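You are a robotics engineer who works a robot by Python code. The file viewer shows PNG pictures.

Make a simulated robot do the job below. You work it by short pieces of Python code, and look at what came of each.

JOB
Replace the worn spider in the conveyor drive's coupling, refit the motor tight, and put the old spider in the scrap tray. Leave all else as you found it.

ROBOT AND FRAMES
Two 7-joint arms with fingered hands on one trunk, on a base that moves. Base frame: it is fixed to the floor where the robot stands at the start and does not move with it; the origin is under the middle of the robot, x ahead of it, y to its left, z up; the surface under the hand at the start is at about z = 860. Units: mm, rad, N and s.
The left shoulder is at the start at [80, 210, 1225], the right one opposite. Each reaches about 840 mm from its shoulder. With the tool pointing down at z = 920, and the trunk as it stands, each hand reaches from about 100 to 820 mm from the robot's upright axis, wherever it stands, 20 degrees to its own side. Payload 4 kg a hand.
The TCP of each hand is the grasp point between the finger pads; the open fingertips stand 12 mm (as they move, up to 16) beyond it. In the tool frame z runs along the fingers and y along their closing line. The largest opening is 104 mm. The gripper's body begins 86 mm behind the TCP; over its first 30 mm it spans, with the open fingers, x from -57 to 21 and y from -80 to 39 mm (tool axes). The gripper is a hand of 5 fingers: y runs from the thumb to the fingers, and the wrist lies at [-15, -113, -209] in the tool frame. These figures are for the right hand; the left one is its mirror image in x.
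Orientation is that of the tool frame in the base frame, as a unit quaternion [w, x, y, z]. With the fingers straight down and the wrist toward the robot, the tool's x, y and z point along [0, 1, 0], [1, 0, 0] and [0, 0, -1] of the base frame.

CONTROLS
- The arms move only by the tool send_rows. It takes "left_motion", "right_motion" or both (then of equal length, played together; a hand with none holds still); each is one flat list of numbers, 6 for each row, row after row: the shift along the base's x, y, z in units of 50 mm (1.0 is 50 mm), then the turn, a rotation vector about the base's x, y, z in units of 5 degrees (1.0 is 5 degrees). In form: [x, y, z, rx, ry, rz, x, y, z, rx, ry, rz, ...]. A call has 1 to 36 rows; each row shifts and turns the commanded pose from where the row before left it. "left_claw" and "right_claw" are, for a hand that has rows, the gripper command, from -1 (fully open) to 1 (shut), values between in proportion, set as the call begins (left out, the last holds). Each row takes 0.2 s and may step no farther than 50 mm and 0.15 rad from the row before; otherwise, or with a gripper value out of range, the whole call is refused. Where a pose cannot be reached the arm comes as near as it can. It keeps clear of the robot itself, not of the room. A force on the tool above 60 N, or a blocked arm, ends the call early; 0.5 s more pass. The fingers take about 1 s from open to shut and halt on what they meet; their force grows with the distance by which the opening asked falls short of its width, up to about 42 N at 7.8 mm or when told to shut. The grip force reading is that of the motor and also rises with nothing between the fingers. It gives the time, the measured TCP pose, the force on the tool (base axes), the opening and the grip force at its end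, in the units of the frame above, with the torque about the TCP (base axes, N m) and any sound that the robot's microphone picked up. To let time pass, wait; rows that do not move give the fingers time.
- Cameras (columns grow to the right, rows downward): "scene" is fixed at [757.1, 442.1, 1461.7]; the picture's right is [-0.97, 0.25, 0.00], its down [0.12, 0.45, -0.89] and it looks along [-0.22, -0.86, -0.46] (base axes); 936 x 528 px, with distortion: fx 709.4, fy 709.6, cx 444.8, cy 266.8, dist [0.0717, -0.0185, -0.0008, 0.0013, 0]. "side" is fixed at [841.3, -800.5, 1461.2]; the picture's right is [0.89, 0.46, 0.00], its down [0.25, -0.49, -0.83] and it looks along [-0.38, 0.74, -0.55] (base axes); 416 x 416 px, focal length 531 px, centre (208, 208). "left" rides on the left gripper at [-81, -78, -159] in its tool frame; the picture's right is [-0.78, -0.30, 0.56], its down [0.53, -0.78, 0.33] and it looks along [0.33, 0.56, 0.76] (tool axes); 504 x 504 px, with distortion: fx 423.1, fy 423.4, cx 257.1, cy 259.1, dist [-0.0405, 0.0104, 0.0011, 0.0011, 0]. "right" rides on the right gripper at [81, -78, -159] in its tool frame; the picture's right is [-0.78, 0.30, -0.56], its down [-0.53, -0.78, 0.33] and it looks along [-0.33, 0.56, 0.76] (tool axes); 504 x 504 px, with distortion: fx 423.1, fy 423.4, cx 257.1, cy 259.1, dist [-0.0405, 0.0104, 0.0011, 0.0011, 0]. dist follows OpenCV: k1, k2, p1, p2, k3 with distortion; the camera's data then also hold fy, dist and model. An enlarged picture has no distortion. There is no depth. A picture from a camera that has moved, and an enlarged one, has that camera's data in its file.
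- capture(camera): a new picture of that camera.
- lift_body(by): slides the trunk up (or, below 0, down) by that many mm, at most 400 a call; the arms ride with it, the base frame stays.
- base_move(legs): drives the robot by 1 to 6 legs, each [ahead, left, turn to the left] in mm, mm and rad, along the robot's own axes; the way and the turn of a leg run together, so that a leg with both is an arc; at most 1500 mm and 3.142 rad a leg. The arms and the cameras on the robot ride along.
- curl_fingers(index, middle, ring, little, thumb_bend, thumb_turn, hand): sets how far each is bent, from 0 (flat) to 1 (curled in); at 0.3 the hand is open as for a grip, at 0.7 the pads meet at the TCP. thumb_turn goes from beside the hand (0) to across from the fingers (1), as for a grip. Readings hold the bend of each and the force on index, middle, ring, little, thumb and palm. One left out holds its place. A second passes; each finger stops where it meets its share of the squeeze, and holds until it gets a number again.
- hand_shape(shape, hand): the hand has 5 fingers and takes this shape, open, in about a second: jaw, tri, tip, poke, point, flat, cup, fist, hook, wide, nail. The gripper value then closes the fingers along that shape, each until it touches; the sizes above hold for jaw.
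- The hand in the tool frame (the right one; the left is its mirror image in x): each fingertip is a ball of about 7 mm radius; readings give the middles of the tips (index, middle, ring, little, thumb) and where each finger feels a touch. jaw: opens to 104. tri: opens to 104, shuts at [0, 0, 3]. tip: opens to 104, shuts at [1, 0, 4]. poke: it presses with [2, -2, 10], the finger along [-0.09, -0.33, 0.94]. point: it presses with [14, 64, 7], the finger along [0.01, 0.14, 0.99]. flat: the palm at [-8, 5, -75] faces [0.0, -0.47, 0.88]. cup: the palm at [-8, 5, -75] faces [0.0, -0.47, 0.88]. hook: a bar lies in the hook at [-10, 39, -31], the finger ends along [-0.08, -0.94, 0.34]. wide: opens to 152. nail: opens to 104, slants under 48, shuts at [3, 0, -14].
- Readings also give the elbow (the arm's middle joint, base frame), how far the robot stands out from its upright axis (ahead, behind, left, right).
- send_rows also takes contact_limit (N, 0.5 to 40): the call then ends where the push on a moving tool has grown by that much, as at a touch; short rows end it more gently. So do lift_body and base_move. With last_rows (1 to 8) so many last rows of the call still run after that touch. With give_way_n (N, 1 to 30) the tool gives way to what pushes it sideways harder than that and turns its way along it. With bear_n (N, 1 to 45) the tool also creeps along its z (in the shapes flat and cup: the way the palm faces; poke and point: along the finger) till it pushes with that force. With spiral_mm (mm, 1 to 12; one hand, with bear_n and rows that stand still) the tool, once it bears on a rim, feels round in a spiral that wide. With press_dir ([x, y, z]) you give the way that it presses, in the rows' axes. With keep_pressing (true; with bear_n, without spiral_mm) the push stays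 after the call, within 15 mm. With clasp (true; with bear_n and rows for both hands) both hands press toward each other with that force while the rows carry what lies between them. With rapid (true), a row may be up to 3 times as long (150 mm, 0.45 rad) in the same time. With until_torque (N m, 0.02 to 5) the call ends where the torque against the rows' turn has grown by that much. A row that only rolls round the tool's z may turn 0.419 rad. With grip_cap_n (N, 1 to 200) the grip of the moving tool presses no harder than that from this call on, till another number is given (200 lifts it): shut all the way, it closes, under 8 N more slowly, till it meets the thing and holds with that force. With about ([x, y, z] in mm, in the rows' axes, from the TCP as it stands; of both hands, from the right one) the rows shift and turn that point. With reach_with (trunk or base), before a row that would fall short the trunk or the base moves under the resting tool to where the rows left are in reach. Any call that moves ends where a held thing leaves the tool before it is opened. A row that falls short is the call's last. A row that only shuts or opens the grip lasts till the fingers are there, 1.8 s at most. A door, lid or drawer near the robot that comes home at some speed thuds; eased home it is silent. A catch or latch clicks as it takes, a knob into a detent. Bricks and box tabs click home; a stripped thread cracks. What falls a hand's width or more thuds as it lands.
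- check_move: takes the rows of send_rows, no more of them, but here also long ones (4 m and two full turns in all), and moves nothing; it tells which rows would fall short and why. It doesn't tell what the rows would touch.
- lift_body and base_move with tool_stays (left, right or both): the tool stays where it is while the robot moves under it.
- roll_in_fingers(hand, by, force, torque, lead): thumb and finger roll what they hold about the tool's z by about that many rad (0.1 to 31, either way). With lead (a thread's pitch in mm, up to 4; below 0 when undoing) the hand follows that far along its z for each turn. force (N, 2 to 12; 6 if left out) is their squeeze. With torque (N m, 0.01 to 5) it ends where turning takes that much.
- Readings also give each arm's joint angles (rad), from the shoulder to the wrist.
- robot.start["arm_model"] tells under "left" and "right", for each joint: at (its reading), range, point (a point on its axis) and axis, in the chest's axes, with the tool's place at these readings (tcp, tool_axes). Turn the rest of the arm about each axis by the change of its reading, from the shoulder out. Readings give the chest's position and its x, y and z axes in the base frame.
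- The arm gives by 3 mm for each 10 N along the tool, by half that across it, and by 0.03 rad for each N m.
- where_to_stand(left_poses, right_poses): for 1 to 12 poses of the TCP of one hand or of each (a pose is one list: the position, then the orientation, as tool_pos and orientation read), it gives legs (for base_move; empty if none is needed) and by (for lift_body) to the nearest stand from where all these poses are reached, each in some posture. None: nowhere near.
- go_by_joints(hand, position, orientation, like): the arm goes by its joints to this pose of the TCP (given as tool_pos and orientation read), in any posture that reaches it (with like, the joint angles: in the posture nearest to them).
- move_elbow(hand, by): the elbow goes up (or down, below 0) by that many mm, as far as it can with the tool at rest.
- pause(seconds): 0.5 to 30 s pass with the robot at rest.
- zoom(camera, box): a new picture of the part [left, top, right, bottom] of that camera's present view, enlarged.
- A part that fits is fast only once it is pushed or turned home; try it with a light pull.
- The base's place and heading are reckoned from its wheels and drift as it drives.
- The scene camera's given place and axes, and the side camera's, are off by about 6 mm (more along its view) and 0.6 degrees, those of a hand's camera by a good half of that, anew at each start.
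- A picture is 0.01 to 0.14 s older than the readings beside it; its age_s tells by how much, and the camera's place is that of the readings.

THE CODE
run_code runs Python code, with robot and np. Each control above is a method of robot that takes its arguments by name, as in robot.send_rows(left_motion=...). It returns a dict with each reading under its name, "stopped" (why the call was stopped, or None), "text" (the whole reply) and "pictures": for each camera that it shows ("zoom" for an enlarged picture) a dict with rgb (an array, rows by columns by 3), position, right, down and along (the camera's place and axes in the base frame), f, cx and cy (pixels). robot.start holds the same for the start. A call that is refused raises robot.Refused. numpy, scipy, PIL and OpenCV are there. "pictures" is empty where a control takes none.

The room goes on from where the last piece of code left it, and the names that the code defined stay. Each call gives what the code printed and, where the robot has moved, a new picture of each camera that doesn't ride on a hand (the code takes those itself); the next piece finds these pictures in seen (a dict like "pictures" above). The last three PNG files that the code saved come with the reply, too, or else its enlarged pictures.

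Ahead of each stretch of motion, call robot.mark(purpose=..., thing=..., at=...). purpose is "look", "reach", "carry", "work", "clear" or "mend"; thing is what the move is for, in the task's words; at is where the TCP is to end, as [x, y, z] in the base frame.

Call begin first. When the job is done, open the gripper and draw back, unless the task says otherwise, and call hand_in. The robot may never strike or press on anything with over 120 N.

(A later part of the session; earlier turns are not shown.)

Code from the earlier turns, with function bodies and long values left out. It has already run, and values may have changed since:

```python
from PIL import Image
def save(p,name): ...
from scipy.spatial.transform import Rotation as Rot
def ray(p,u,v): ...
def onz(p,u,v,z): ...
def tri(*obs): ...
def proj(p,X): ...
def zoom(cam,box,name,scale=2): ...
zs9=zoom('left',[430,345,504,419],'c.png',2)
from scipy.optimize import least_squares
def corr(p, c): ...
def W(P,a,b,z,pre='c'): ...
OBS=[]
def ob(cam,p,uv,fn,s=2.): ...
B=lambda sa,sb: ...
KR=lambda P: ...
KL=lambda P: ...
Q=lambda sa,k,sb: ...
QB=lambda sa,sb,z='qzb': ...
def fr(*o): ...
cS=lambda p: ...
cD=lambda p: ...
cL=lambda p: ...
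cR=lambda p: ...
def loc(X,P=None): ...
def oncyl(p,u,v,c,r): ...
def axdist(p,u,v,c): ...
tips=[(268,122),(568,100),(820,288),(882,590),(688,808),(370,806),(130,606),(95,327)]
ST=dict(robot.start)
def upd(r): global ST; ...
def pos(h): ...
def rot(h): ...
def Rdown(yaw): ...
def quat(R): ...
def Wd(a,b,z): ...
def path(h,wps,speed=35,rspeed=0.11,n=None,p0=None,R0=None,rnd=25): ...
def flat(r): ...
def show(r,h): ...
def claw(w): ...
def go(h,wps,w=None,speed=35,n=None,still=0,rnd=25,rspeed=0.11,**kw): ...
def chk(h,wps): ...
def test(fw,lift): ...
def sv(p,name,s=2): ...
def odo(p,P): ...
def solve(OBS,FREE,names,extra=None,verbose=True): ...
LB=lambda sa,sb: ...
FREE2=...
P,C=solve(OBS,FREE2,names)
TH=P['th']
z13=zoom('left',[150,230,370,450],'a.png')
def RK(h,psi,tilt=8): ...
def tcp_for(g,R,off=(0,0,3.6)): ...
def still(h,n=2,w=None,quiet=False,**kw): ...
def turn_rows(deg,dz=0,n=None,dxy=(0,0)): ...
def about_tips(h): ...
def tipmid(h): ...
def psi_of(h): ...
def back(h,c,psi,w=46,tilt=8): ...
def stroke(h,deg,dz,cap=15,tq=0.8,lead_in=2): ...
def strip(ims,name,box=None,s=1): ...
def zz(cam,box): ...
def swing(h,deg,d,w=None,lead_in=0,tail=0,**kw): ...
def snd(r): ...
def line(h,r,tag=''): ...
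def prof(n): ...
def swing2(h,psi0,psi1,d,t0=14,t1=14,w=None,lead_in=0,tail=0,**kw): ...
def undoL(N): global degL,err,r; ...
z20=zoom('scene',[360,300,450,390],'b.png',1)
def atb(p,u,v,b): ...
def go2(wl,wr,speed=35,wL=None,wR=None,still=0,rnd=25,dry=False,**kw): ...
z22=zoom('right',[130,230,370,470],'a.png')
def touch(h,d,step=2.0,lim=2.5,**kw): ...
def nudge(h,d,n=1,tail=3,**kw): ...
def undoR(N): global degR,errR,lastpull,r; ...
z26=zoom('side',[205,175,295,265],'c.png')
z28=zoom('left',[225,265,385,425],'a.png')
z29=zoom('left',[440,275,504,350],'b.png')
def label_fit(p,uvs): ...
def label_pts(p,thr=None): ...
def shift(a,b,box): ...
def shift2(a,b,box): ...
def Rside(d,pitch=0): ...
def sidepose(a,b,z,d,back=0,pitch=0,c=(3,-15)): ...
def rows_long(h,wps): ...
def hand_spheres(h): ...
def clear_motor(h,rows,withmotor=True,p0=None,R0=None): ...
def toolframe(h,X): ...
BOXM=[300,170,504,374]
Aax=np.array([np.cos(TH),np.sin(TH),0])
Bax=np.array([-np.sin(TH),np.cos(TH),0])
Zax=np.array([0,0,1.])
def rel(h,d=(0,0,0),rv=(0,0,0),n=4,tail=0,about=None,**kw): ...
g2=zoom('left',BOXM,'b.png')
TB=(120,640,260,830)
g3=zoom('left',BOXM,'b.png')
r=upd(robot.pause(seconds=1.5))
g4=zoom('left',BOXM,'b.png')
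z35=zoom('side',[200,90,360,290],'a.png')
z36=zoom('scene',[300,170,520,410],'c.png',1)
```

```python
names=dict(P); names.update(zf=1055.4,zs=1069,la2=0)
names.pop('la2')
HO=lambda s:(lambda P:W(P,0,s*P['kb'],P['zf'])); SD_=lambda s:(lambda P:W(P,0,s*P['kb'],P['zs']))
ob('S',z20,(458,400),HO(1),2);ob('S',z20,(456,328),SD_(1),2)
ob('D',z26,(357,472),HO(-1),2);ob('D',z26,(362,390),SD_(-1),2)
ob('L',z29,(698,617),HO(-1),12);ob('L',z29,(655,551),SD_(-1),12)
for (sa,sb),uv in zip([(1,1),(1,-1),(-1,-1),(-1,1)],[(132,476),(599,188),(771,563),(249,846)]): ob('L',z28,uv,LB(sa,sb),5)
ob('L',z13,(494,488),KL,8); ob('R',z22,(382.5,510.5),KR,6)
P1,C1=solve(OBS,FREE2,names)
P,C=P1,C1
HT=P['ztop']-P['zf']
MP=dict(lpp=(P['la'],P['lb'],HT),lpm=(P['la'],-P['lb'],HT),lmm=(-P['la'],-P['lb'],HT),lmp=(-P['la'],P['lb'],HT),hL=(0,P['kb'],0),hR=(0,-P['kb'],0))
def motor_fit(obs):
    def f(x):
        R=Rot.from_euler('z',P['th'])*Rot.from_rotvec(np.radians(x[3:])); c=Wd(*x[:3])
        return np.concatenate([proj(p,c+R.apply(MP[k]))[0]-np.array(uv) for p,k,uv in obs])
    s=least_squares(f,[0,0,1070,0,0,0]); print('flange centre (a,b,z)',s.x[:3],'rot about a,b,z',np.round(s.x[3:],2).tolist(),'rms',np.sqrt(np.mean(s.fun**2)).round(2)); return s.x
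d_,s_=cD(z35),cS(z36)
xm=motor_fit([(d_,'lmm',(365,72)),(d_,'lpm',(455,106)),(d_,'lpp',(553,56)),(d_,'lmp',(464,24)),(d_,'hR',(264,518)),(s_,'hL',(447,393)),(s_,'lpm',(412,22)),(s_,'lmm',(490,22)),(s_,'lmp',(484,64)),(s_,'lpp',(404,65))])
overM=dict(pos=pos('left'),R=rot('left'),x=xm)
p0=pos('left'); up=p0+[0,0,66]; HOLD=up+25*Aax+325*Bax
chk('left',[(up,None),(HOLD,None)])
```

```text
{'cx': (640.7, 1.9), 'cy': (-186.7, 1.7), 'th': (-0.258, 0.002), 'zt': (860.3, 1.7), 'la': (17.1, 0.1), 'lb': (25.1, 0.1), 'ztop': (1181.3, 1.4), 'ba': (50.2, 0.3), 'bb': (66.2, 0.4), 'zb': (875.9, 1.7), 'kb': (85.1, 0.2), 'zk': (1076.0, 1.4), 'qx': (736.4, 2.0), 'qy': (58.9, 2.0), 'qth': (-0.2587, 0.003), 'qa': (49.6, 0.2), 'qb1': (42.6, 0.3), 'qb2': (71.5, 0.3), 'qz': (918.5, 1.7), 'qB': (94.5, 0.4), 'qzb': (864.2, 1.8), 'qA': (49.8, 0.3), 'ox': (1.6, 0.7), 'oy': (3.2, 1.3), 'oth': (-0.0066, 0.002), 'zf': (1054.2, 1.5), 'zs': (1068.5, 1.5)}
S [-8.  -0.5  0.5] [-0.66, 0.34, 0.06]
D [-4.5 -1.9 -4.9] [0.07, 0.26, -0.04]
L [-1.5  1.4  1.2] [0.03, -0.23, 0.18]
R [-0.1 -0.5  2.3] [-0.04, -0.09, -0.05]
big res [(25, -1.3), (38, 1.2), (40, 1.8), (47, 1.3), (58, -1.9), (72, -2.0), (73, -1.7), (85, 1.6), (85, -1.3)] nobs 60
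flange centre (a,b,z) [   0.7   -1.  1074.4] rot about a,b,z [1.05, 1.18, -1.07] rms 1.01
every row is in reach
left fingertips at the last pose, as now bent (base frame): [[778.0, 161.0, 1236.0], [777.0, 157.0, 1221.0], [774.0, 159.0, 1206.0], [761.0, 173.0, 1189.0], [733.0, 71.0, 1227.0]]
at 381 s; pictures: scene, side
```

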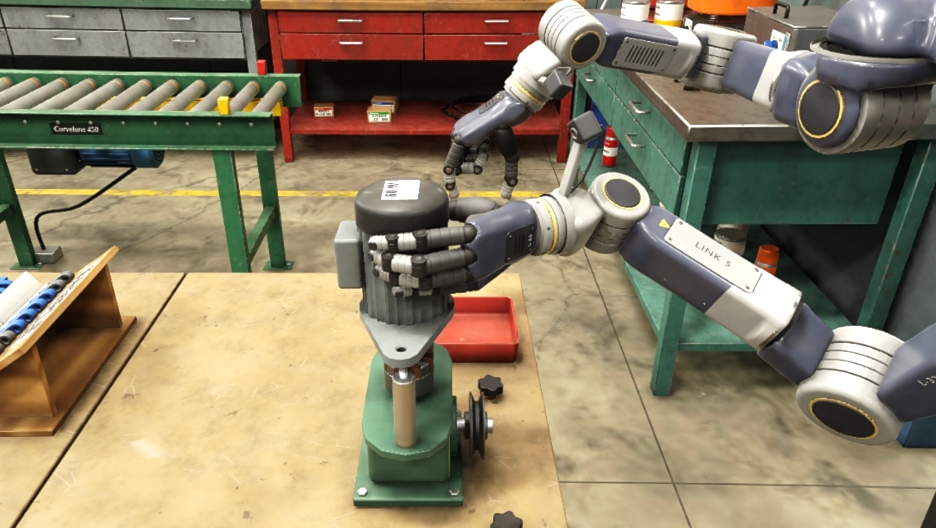

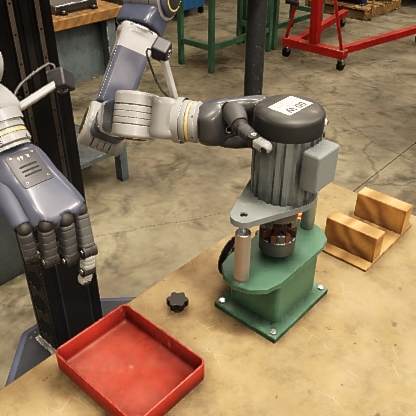

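```python
TH=-0.254; RD=Rdown(TH)
Aax=np.array([np.cos(TH),np.sin(TH),0]); Bax=np.array([-np.sin(TH),np.cos(TH),0])
T_=np.array([onz(corr(odo(zs9,P),C['L']),*uv,875) for uv in tips]); SPN=T_.mean(0); print(SPN,loc(SPN),np.degrees(np.arctan2(*(T_-SPN)[:,[1,0]].T)-TH)%45)
HOLD=p0+40*Aax+350*Bax+[0,0,0]
Rq=Rdown(TH+np.radians(36.5))
wl=[(up,None),(up+25*Aax+230*Bax,None),(HOLD,None)]+[(HOLD,None)]*10
wr=[(pos('right'),None),(Wd(-60,-150,1100),RD),(Wd(0,0,1095),RD),(Wd(0,0,1008),RD),(Wd(0,0,1095),RD),(Wd(-60,-250,1000),RD),(Wd(-60,-250,885),RD),(Wd(-110,-100,1000),RD),(Wd(-125,100,960),Rq),(SPN+[0,0,40],Rq),(SPN+[0,0,-5],Rq),(Wd(-110,100,930),Rq),(Wd(-80,10,1040),RD)]
print(robot.check_move(left_motion=flat(rows_long('left',wl)),right_motion=flat(rows_long('right',wr)))['text'])
```

```text
[589.1  42.3 875. ] [-108.3  208.2  875. ] [14.1 13.5 14.  13.5 14.1 13.4 13.4 13.8]
every row is in reach
left fingertips at the last pose, as now bent (base frame): [[800.0, 181.0, 1170.0], [799.0, 177.0, 1155.0], [796.0, 179.0, 1140.0], [783.0, 193.0, 1123.0], [755.0, 91.0, 1161.0]]
right fingertips at the last pose, as now bent (base frame): [[599.0, -166.0, 1037.0], [560.0, -164.0, 1088.0], [552.0, -179.0, 1097.0], [548.0, -189.0, 1103.0], [529.0, -147.0, 1038.0]]
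at 381 s; pictures: scene, side
```

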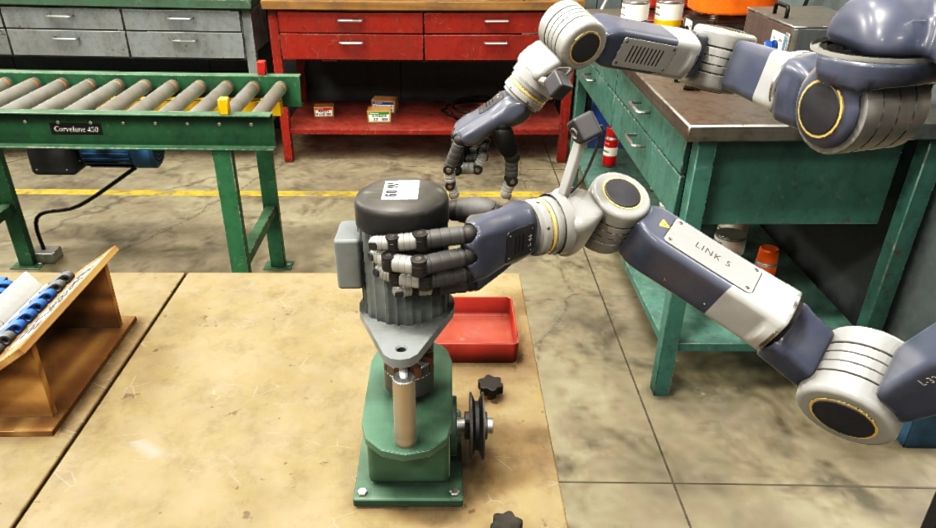

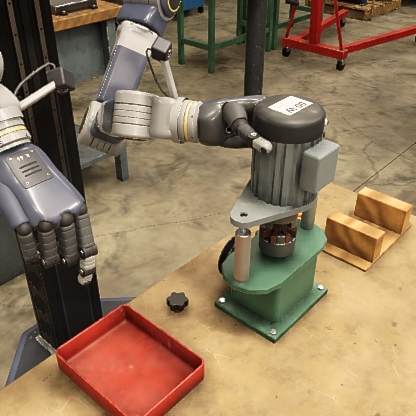

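```python
robot.mark(purpose='carry',thing='motor',at=list(map(float,HOLD)))
rl=path('left',[(up+[0,0,4],None),(up+25*Aax+215*Bax+[0,0,4],None),(HOLD,None)],speed=19,rnd=16)
rr=path('right',[(Wd(-25,-130,1108),RD),(Wd(0,-5,1104),RD),(Wd(0,0,1055),RD)],speed=22,rnd=14)
n=len(rl); rr=np.r_[np.zeros((n-len(rr),6)),rr]; print(n,len(rr),np.cumsum(rl[:,:3]*50,0)[:8])
print(clear_motor('right',rr,False))
r=upd(robot.send_rows(left_motion=flat(rl),right_motion=flat(rr),right_claw=claw(68))); show(r,['left','right'])
g5=zoom('left',BOXM,'c.png'); print(shift2(g2,g5,TB))
z40=zoom('right',[120,260,340,480],'a.png')
z41=zoom('scene',[340,300,480,440],'b.png',1)
```

```text
26 26 [[ 0.   0.   5.8]
 [ 0.   0.  19.9]
 [ 0.   0.  38.1]
 [ 0.1  0.2 56.1]
 [ 2.6  6.6 67.5]
 [ 8.2 21.3 70. ]
 [14.8 38.3 70. ]
 [21.4 55.3 70. ]]
[(204, 'stud'), (204, 'stud'), (204, 'stud'), (204, 'stud'), (204, 'stud'), (204, 'stud'), (204, 'stud'), (198, 'post'), (183, 'post'), (163, 'post'), (144, 'post'), (125, 'post'), (107, 'post'), (88, 'stud'), (71, 'stud'), (55, 'stud'), (41, 'stud'), (30, 'stud'), (28, 'stud'), (35, 'stud'), (49, 'stud'), (67, 'stud'), (77, 'stud'), (67, 'stud'), (56, 'stud'), (52, 'stud')]
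left pos [ 772.1  133.8 1167.1] loc [  45.2  343.4 1167.1] yaw 63.5 tilt [51.26, -25.56] F [-0.8, -0.3, -26.1] T [-0.15, -0.1, -0.05] w 87.9 g 41.8
   ff [22.8, 12.9, 6.5, 10.4, 50.0, 0.1] tips [[-2.3, 51.4, 4.3], [12.8, 48.8, 4.3], [28.9, 49.7, 0.3], [45.7, 56.4, -17.8], [7.5, -45.8, 2.9]] q [-0.567, 0.597, 0.876, 1.808, -0.363, -0.559, 1.436]
right pos [ 643.  -184.5 1055.8] loc [   1.6    2.7 1055.8] yaw -14.4 tilt [-0.11, -0.23] F [0.0, 0.4, -0.4] T [-0.02, -0.02, 0.01] w 65.5 g 0.0
   ff [0.1, 0.0, 0.0, 0.0, 0.1, 0.0] tips [[-0.5, 40.3, 4.2], [-8.6, -2.5, -47.5], [-24.9, -6.7, -56.6], [-35.9, -8.4, -61.8], [-0.1, -42.0, 2.7]] q [0.309, 1.648, -1.518, 1.412, 1.049, -1.349, 1.154]
    clock: 387.6 | left_touch: [[-3.9, 47.2, -15.2], [13.2, 45.8, 2.7], [28.6, 46.0, -2.3], [47.1, 42.4, -33.8], [5.2, -42.8, -9.7]] | left joints allow a turn about the tool's z of: [5.585, -3.665] | right joints allow a turn about the tool's z of: [1.571, -2.094] | stopped: None
(-20.0, 16.5)
at 388 s; pictures: scene, side, c.png, a.png, b.png
```

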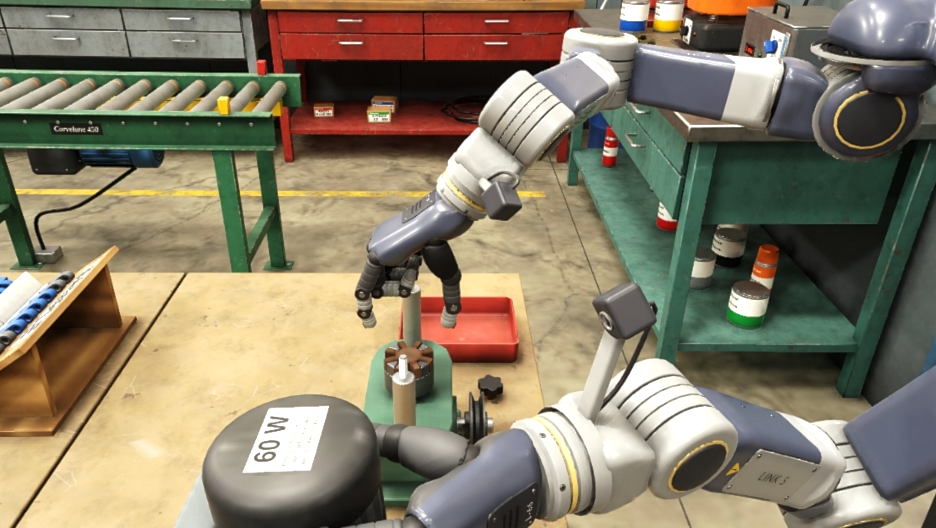

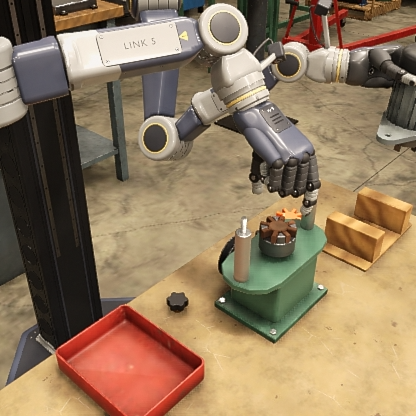

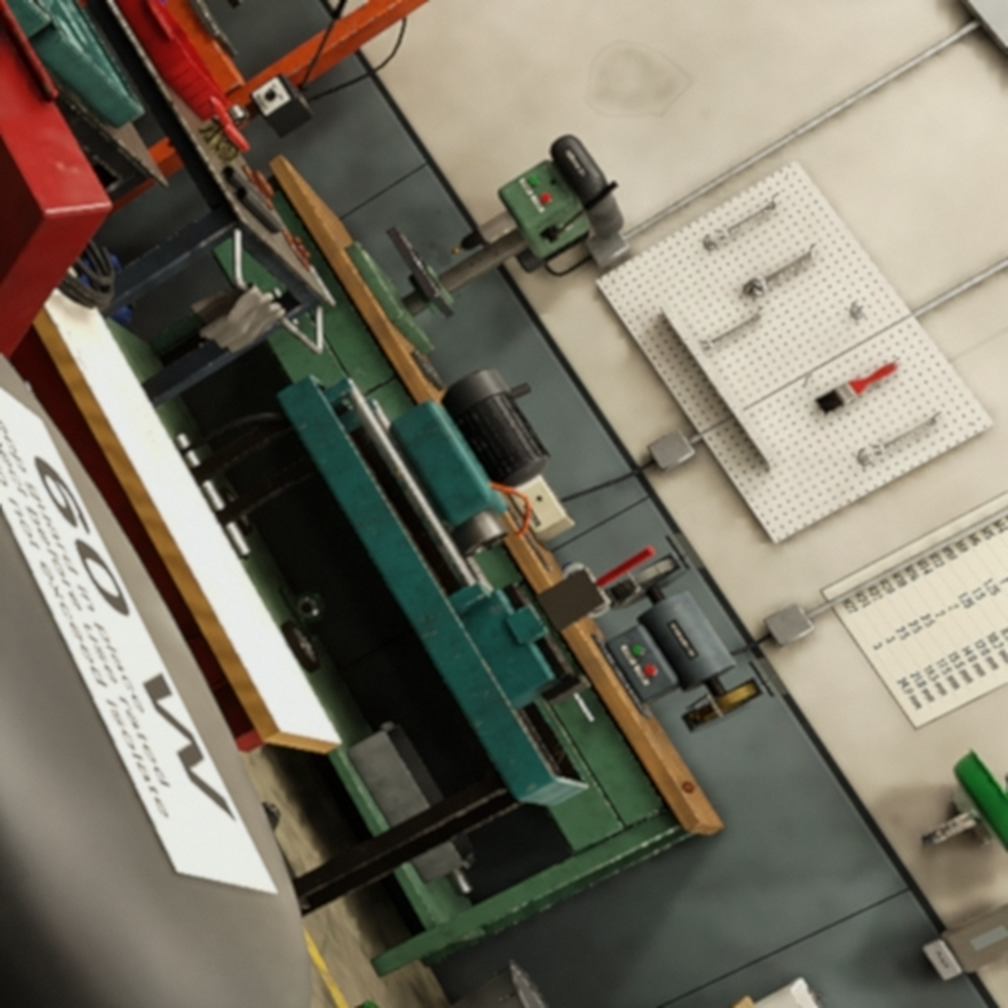

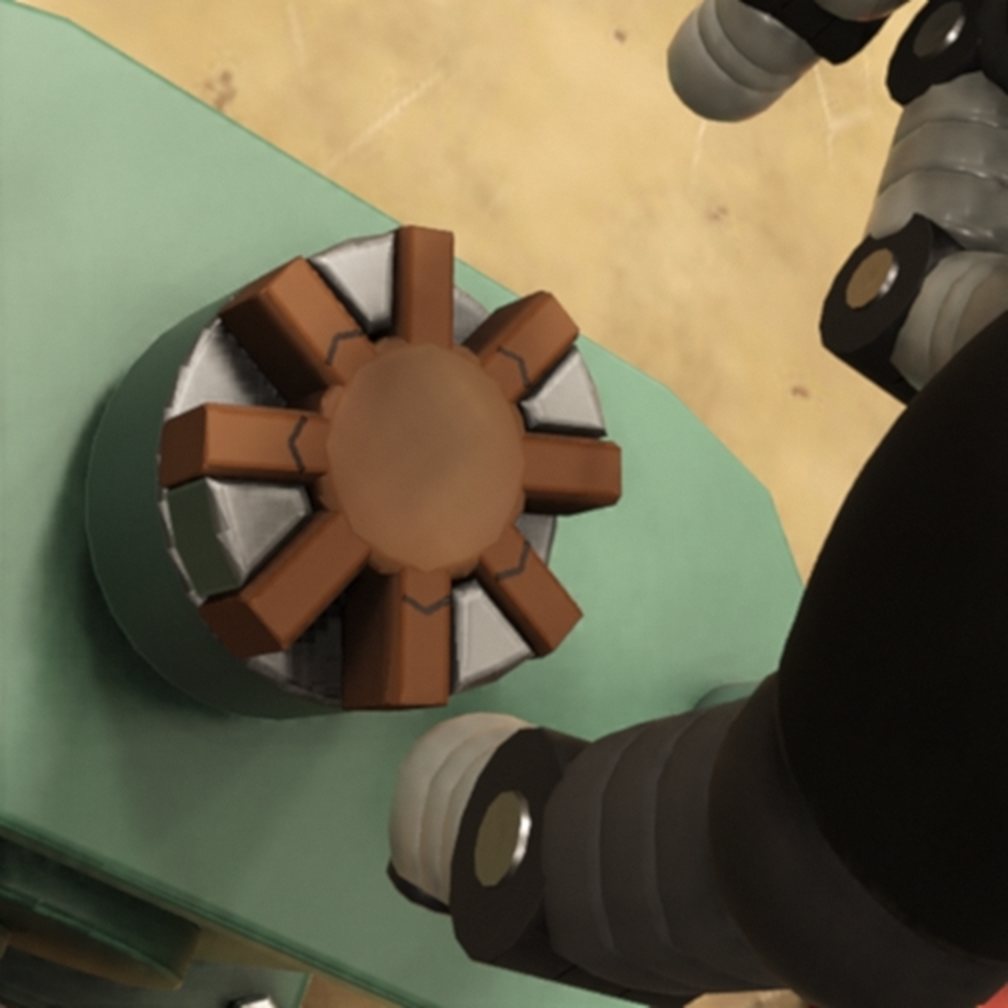

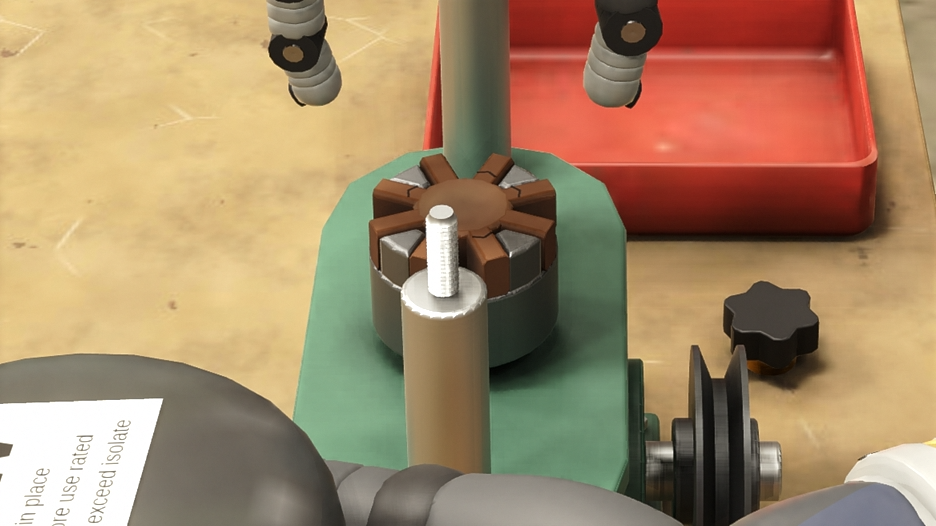

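```python
def star_fit(p,uvs,R=27.1,z=None,show_=True):
    uvs=np.array(uvs,float); z0=z or 1010
    T=np.array([onz(p,*uv,z0) for uv in uvs]); c=T.mean(0); an=np.arctan2(T[:,1]-c[1],T[:,0]-c[0]); k=np.round((an-an[0])/(np.pi/4))
    def f(x):
        a=x[3]+k*np.pi/4; return (proj(p,np.stack([x[0]+R*np.cos(a),x[1]+R*np.sin(a),np.full(len(a),x[2] if z is None else z)],1))-uvs).ravel()
    s=least_squares(f,[c[0],c[1],z0,an[0]]); x=s.x
    if show_: print('centre',x[:3],'loc',loc(x[:3]),'leg angle (drive)',round(np.degrees(x[3]-TH)%45,1),'rms',np.sqrt(np.mean(s.fun**2)).round(1))
    return x
uvs=[(427,230),(562,310),(620,468),(564,633),(424,706),(265,626),(205,440),(286,273)]
xo=star_fit(cR(z40),uvs); star_fit(cR(z40),uvs,z=1010)
X,e=tri((cR(z40),427,457),(cS(z41),463,204)); print(X,loc(X),e)
for n,uv in dict(index=(318,84),thumb=(613,86)).items(): print(n,loc(atb(cS(z41),*uv,2.5)))
t=np.array(ST['right_fingertips']); print(loc(pos('right')+rot('right').apply(t[0])),loc(pos('right')+rot('right').apply(t[4])))
print(proj(cR(z40),[pos('right')+rot('right').apply(t[0]),pos('right')+rot('right').apply(t[4])]))
print('hub top',loc(oncyl(cS(z41),505,294,[P['cx'],P['cy']],27.5)),'leg top',loc(oncyl(cS(z41),494,258,[P['cx'],P['cy']],27.1)))
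```

```text
centre [ 639.2 -186.8 1012.4] loc [  -1.5   -0.5 1012.4] leg angle (drive) 23.1 rms 2.1
centre [ 639.8 -188.  -200.3] loc [  -0.6   -1.5 -200.3] leg angle (drive) 23.1 rms 2.8
[ 640.  -188.8 1008.8] [  -0.2   -2.2 1008.8] [0.0, 0.0]
index [  39.4    2.7 1053.2]
thumb [ -43.5    2.3 1052.6]
[  41.9    2.5 1051.6] [ -40.4    2.3 1053.1]
[[709.8  43.8]
 [460.7 771.9]]
hub top [-13.   24.2 996.5] leg top [ -10.2   25.1 1009.7]
at 388 s; pictures: none, as the robot has not moved
```

```python
HUB=Wd(1.3,-0.8,1005.2); RH=Rdown(TH+np.radians(0.3))
robot.mark(purpose='reach',thing='old spider',at=list(map(float,HUB+[0,0,3.5])))
r=go('right',[(tcp_for(HUB+[0,0,15],RH,(-0.3,-0.6,3.5)),RH),(tcp_for(HUB,RH,(-0.3,-0.6,3.5)),RH)],speed=16,rnd=5)
print(loc(tipmid('right')))
z42=zoom('right',[130,220,370,460],'a.png')
z43=zoom('scene',[360,310,460,410],'b.png',1)
```

```text
right pos [ 638.7 -188.7 1010.2] loc [  -1.4   -2.4 1010.2] yaw -14.4 tilt [0.11, 0.23] F [-0.6, -0.2, 0.6] T [0.01, 0.03, -0.01] w 65.5 g 0.1
   ff [0.0, 0.1, 0.0, 0.0, 0.0, 0.0] tips [[-0.5, 40.3, 4.2], [-8.6, -2.5, -47.5], [-24.9, -6.7, -56.6], [-35.9, -8.4, -61.8], [-0.1, -42.0, 2.7]] q [0.335, 1.562, -1.583, 1.438, 0.963, -1.278, 1.197]
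    clock: 389.7 | left_touch: [[-3.6, 46.8, -15.0], [13.3, 45.5, 3.2], [28.8, 45.9, -2.2], [45.7, 42.3, -32.3], [5.6, -42.5, -10.2]] | right joints allow a turn about the tool's z of: [1.745, -2.094] | stopped: None
[  -2.3   -2.7 1006.7]
at 390 s; pictures: scene, side, a.png, b.png
```

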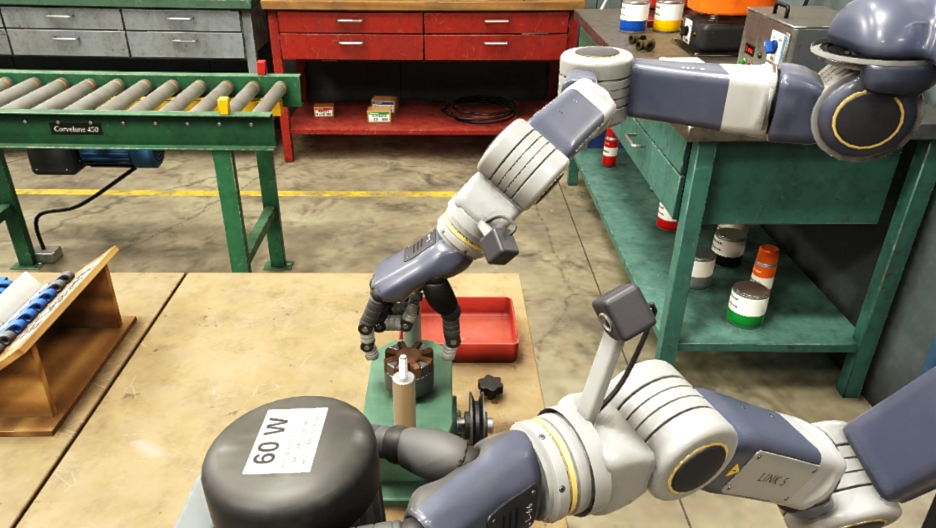

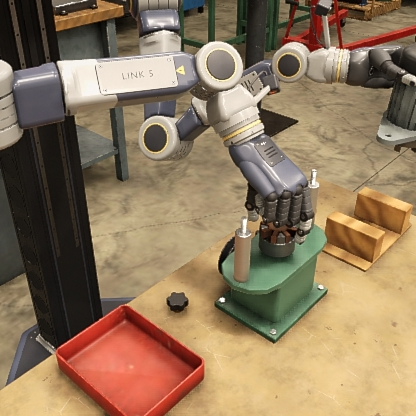

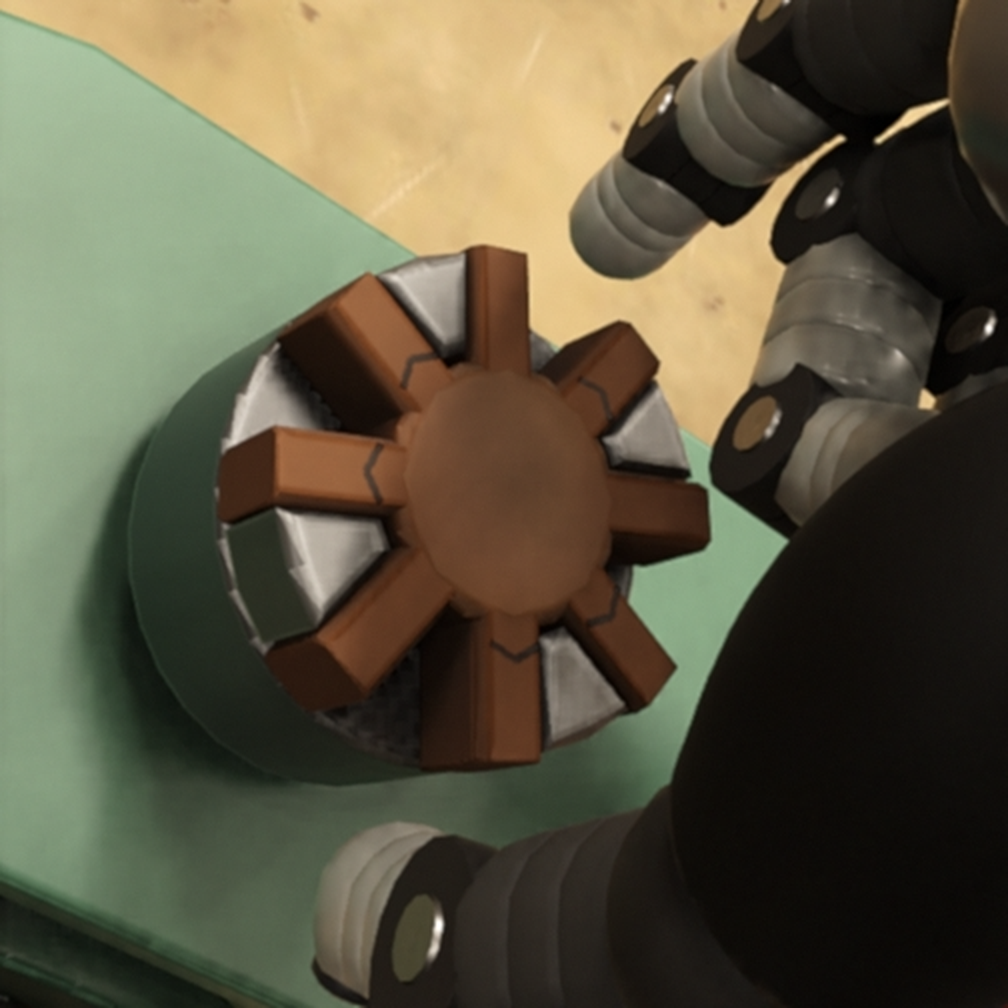

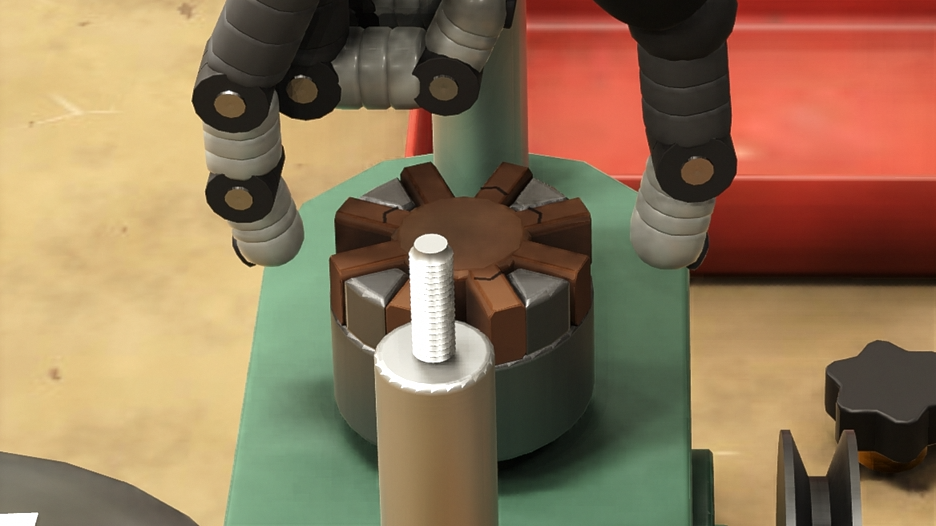

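```python
r=rel('right',(1.3,2.2,-1.5),n=1,tail=5,right_claw=1.0,grip_cap_n=18); print(loc(tipmid('right')))
z42=zoom('right',[130,220,370,460],'a.png')
z43=zoom('scene',[360,310,460,410],'b.png',1)
g6=zz('left',BOXM); 
def slipcheck():
    g=zoom('left',BOXM,'/tmp/g.png'); print('motor slip px since first hold',shift2(g2,g,TB),'t',ST['clock'],ST['left_finger forces'])
slipcheck()
```

```text
right pos [ 641.8 -186.8 1009.1] loc [   1.1    0.2 1009.1] yaw -14.3 tilt [0.2, 0.3] F [1.2, 1.3, 1.0] T [0.06, 0.01, -0.02] w 32.4 g 17.6
   ff [16.5, 0.0, 0.0, 0.0, 14.4, 0.0] tips [[0.6, 19.8, 3.1], [-9.0, -3.6, -52.0], [-24.6, -7.0, -59.5], [-36.1, -6.7, -66.5], [0.7, -22.4, 1.8]] q [0.328, 1.559, -1.583, 1.428, 0.96, -1.272, 1.196]
    clock: 391.4 | left_mean force: [-0.22, 0.11, -25.57] | left_touch: [[-4.2, 47.0, -14.3], [13.3, 45.7, 3.1], [29.3, 46.0, -1.7], [45.2, 42.0, -32.9], [6.2, -43.7, -9.8]] | right_mean force: [0.59, 0.59, 0.13] | right_touch: [[0.2, 19.4, 2.7], -, -, -, [0.5, -21.6, 3.7]] | right joints allow a turn about the tool's z of: [1.745, -2.094] | stopped: None
[  -0.2    0.8 1006.7]
motor slip px since first hold (-20.0, 16.9) t 391.4 [22.7, 13.0, 6.5, 10.6, 49.8, 0.0]
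at 391 s; pictures: scene, side, a.png, b.png, g.png
```

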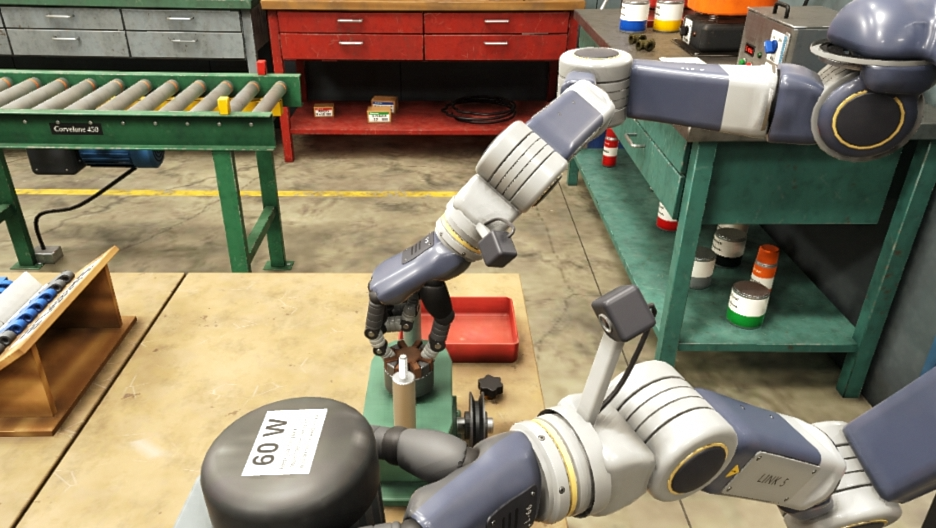

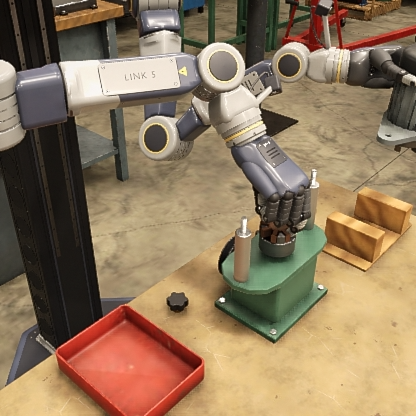

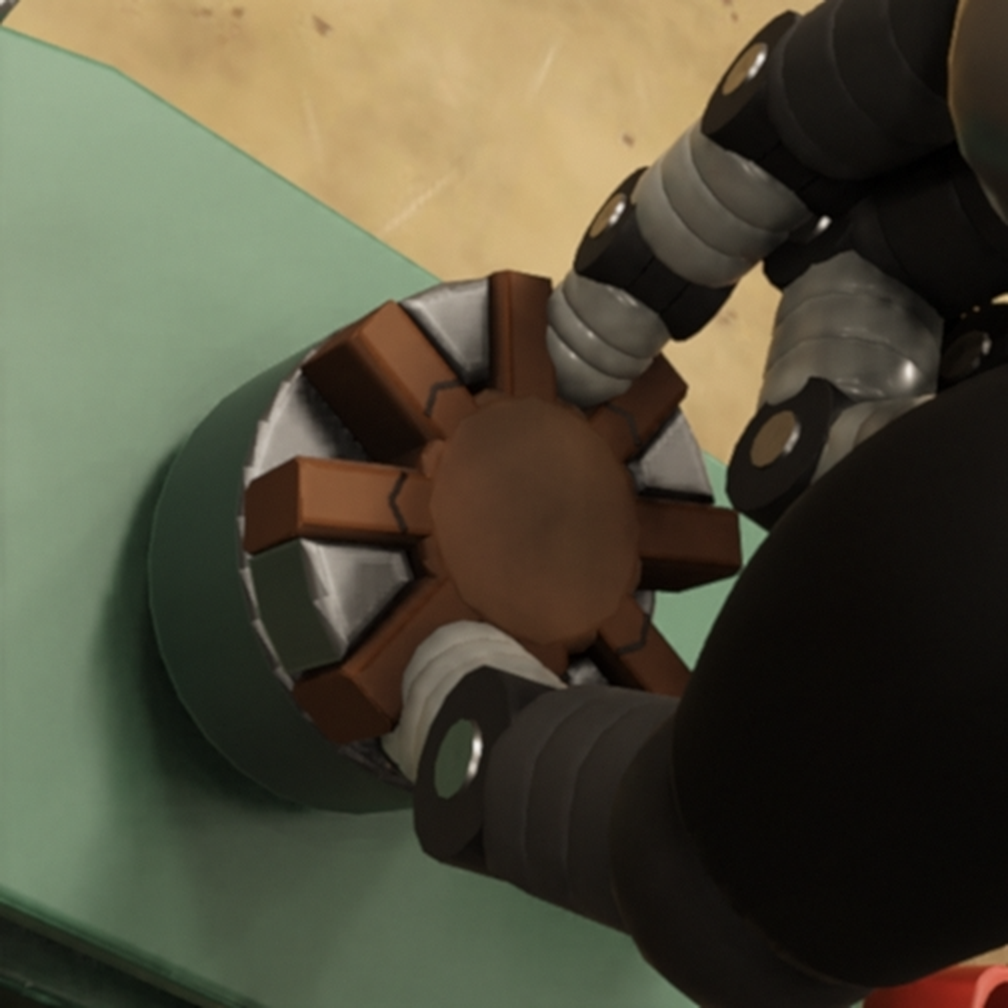

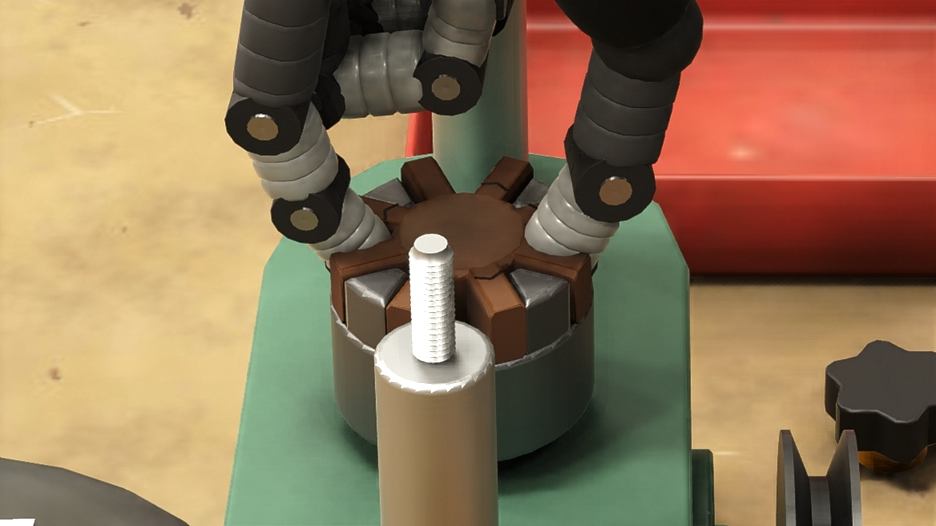

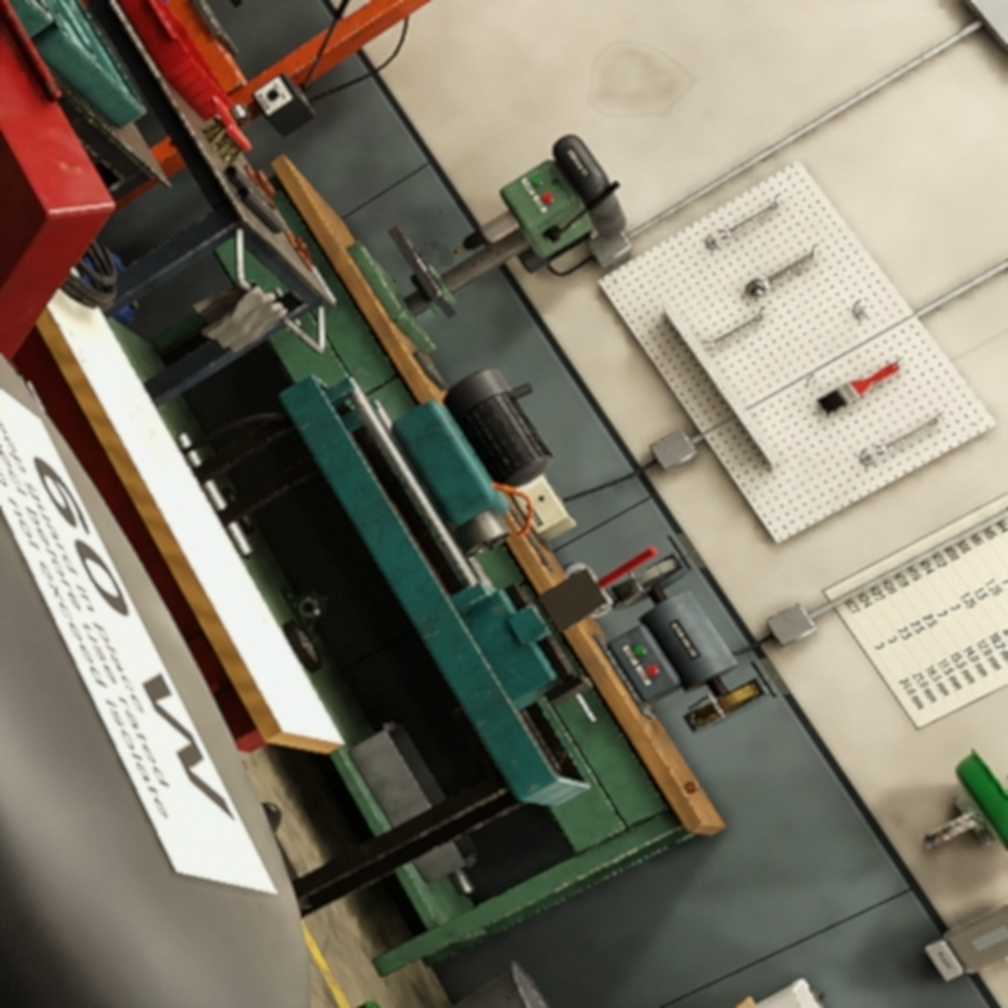

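```python
def slipcheck():
    p=zz('left',BOXM); im=np.array(Image.fromarray(p['rgb']).resize((1008,1008),Image.LANCZOS)); print('motor slip px',shift2(g2,{'rgb':im},TB),'t',ST['clock'],ST['left_finger forces'])
gripS=dict(pos=pos('right'),R=rot('right'),mid=tipmid('right'))
TRAY=Wd(-58,-240,880)
robot.mark(purpose='carry',thing='old spider',at=list(map(float,TRAY)))
r=go('right',[(pos('right')+[0,0,26],None)],speed=6,contact_limit=15)
z42=zoom('right',[130,220,370,460],'a.png')
z43=zoom('scene',[360,300,460,400],'b.png',1); slipcheck()
```

```text
right pos [ 641.1 -186.2 1033.7] loc [   0.2    0.6 1033.7] yaw -14.4 tilt [0.02, 0.16] F [0.8, 0.2, -0.4] T [-0.01, -0.02, 0.01] w 22.8 g 8.0
   ff [17.6, 0.0, 0.0, 0.1, 15.4, 0.1] tips [[0.0, 19.0, 4.1], [-9.0, -2.6, -58.6], [-25.1, -3.8, -66.5], [-36.7, -5.3, -70.2], [0.1, -22.3, 3.0]] q [0.325, 1.599, -1.553, 1.429, 1.0, -1.307, 1.18]
    clock: 393.1 | left_touch: [[-3.6, 46.7, -14.4], [13.0, 45.2, 3.3], [29.3, 46.1, -2.0], [45.6, 42.4, -33.3], [5.4, -43.2, -9.6]] | right_touch: [[-0.5, 16.3, 4.1], -, -, -, [0.1, -21.0, 2.5]] | right joints allow a turn about the tool's z of: [1.745, -2.094] | stopped: None
motor slip px (-21.0, 17.4) t 393.1 [22.7, 12.9, 6.5, 10.6, 50.1, 0.0]
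at 393 s; pictures: scene, side, a.png, b.png
```

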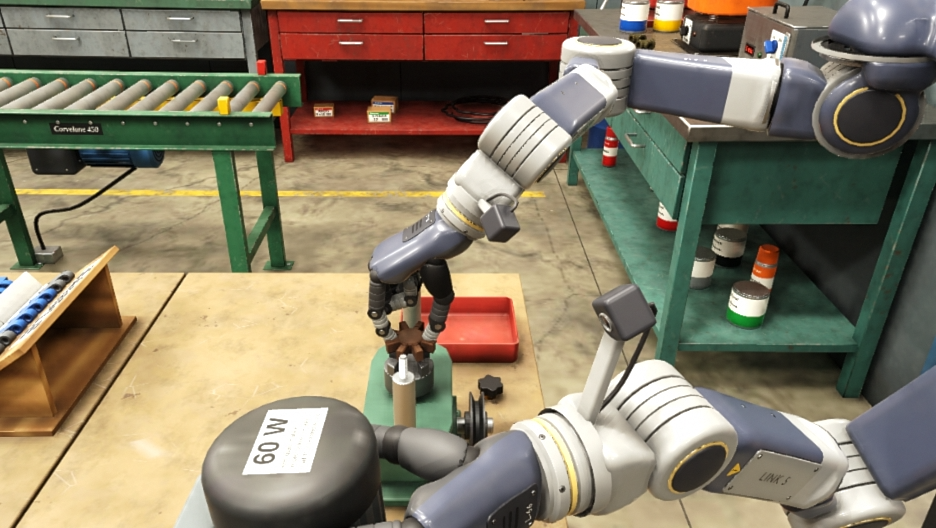

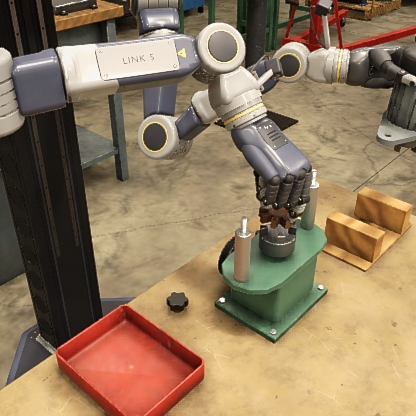

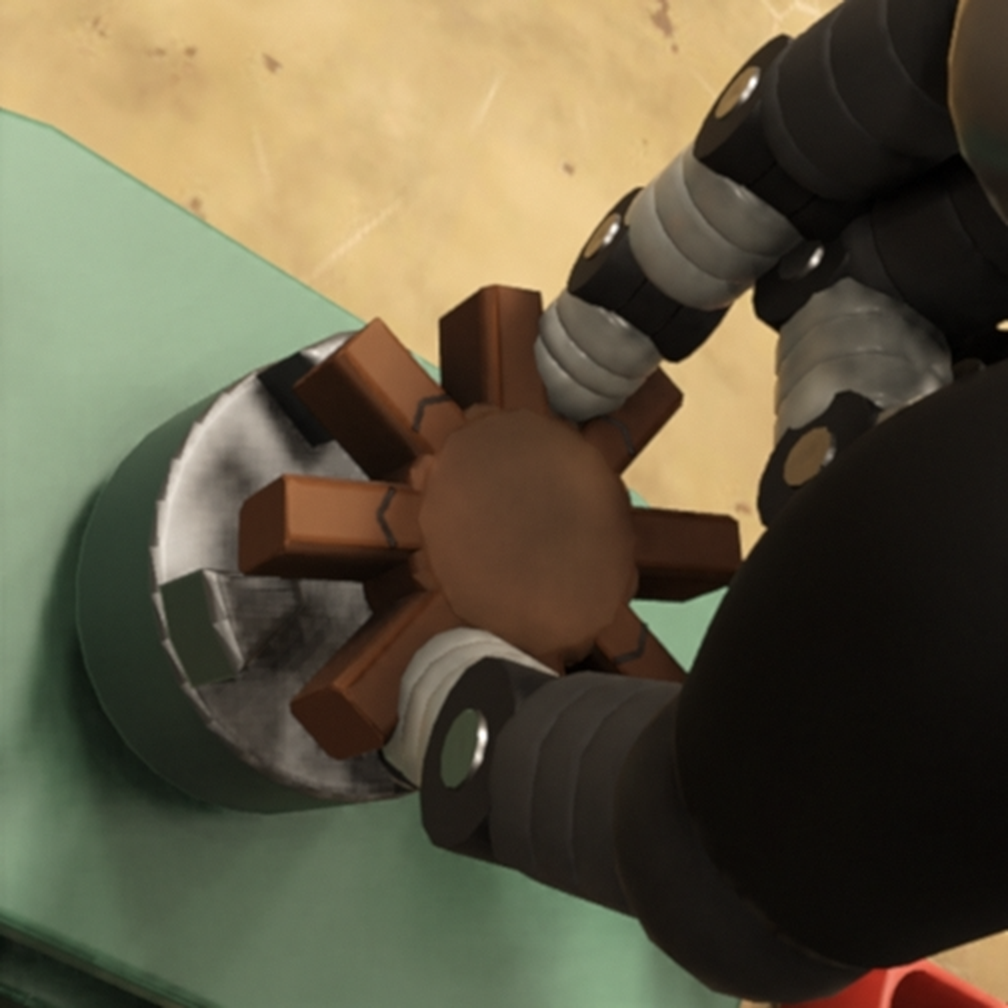

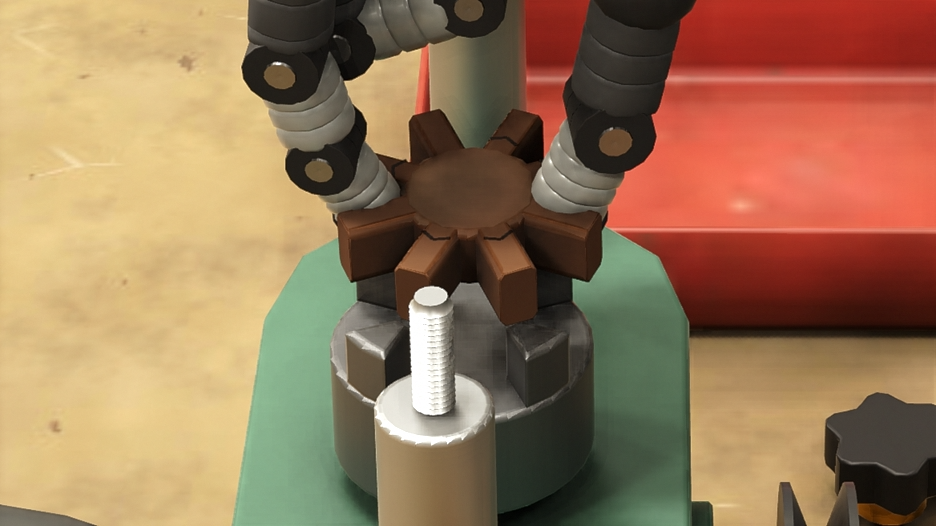

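```python
wr=[(Wd(-12,-5,1100),RD),(Wd(-45,-140,1100),RD),(Wd(-58,-238,985),RD),(Wd(-58,-240,889),RD)]
print(clear_motor('right',path('right',wr,speed=32,rnd=20),False))
r=go('right',wr,speed=32,rnd=20)
z44=zoom('side',[45,270,215,416],'a.png')
z45=zoom('scene',[360,320,460,420],'b.png',1); slipcheck()
```

```text
[(47, 'stud'), (59, 'stud'), (67, 'stud'), (49, 'stud'), (26, 'stud'), (19, 'stud'), (34, 'stud'), (54, 'stud'), (67, 'stud'), (79, 'stud'), (92, 'post'), (107, 'post'), (121, 'post'), (119, 'plate'), (115, 'plate'), (113, 'plate'), (109, 'plate')]
right pos [ 523.3 -407.1  887.7] loc [ -57.3 -243.1  887.7] yaw -14.4 tilt [0.04, 0.32] F [-0.4, 0.4, 0.0] T [-0.03, -0.02, -0.01] w 22.9 g 8.2
   ff [17.9, 0.0, 0.0, 0.0, 15.5, 0.0] tips [[0.2, 17.5, 3.9], [-9.0, -2.6, -58.6], [-25.1, -3.8, -66.5], [-36.7, -5.3, -70.2], [0.1, -22.3, 3.0]] q [1.124, 1.248, -1.77, 1.679, 0.77, -0.909, 0.803]
    clock: 396.9 | left_touch: [[-3.7, 46.6, -14.1], [12.3, 44.9, 3.4], [29.4, 45.4, -1.9], [45.5, 41.7, -33.3], [6.7, -42.8, -9.1]] | right_touch: [[0.3, 16.7, 5.5], -, -, -, [0.4, -21.1, 2.4]] | right joints allow a turn about the tool's z of: [2.793, -2.967] | stopped: None
motor slip px (-24.0, 19.5) t 396.9 [22.6, 13.0, 6.6, 10.3, 49.7, 0.0]
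at 397 s; pictures: scene, side, a.png, b.png
```

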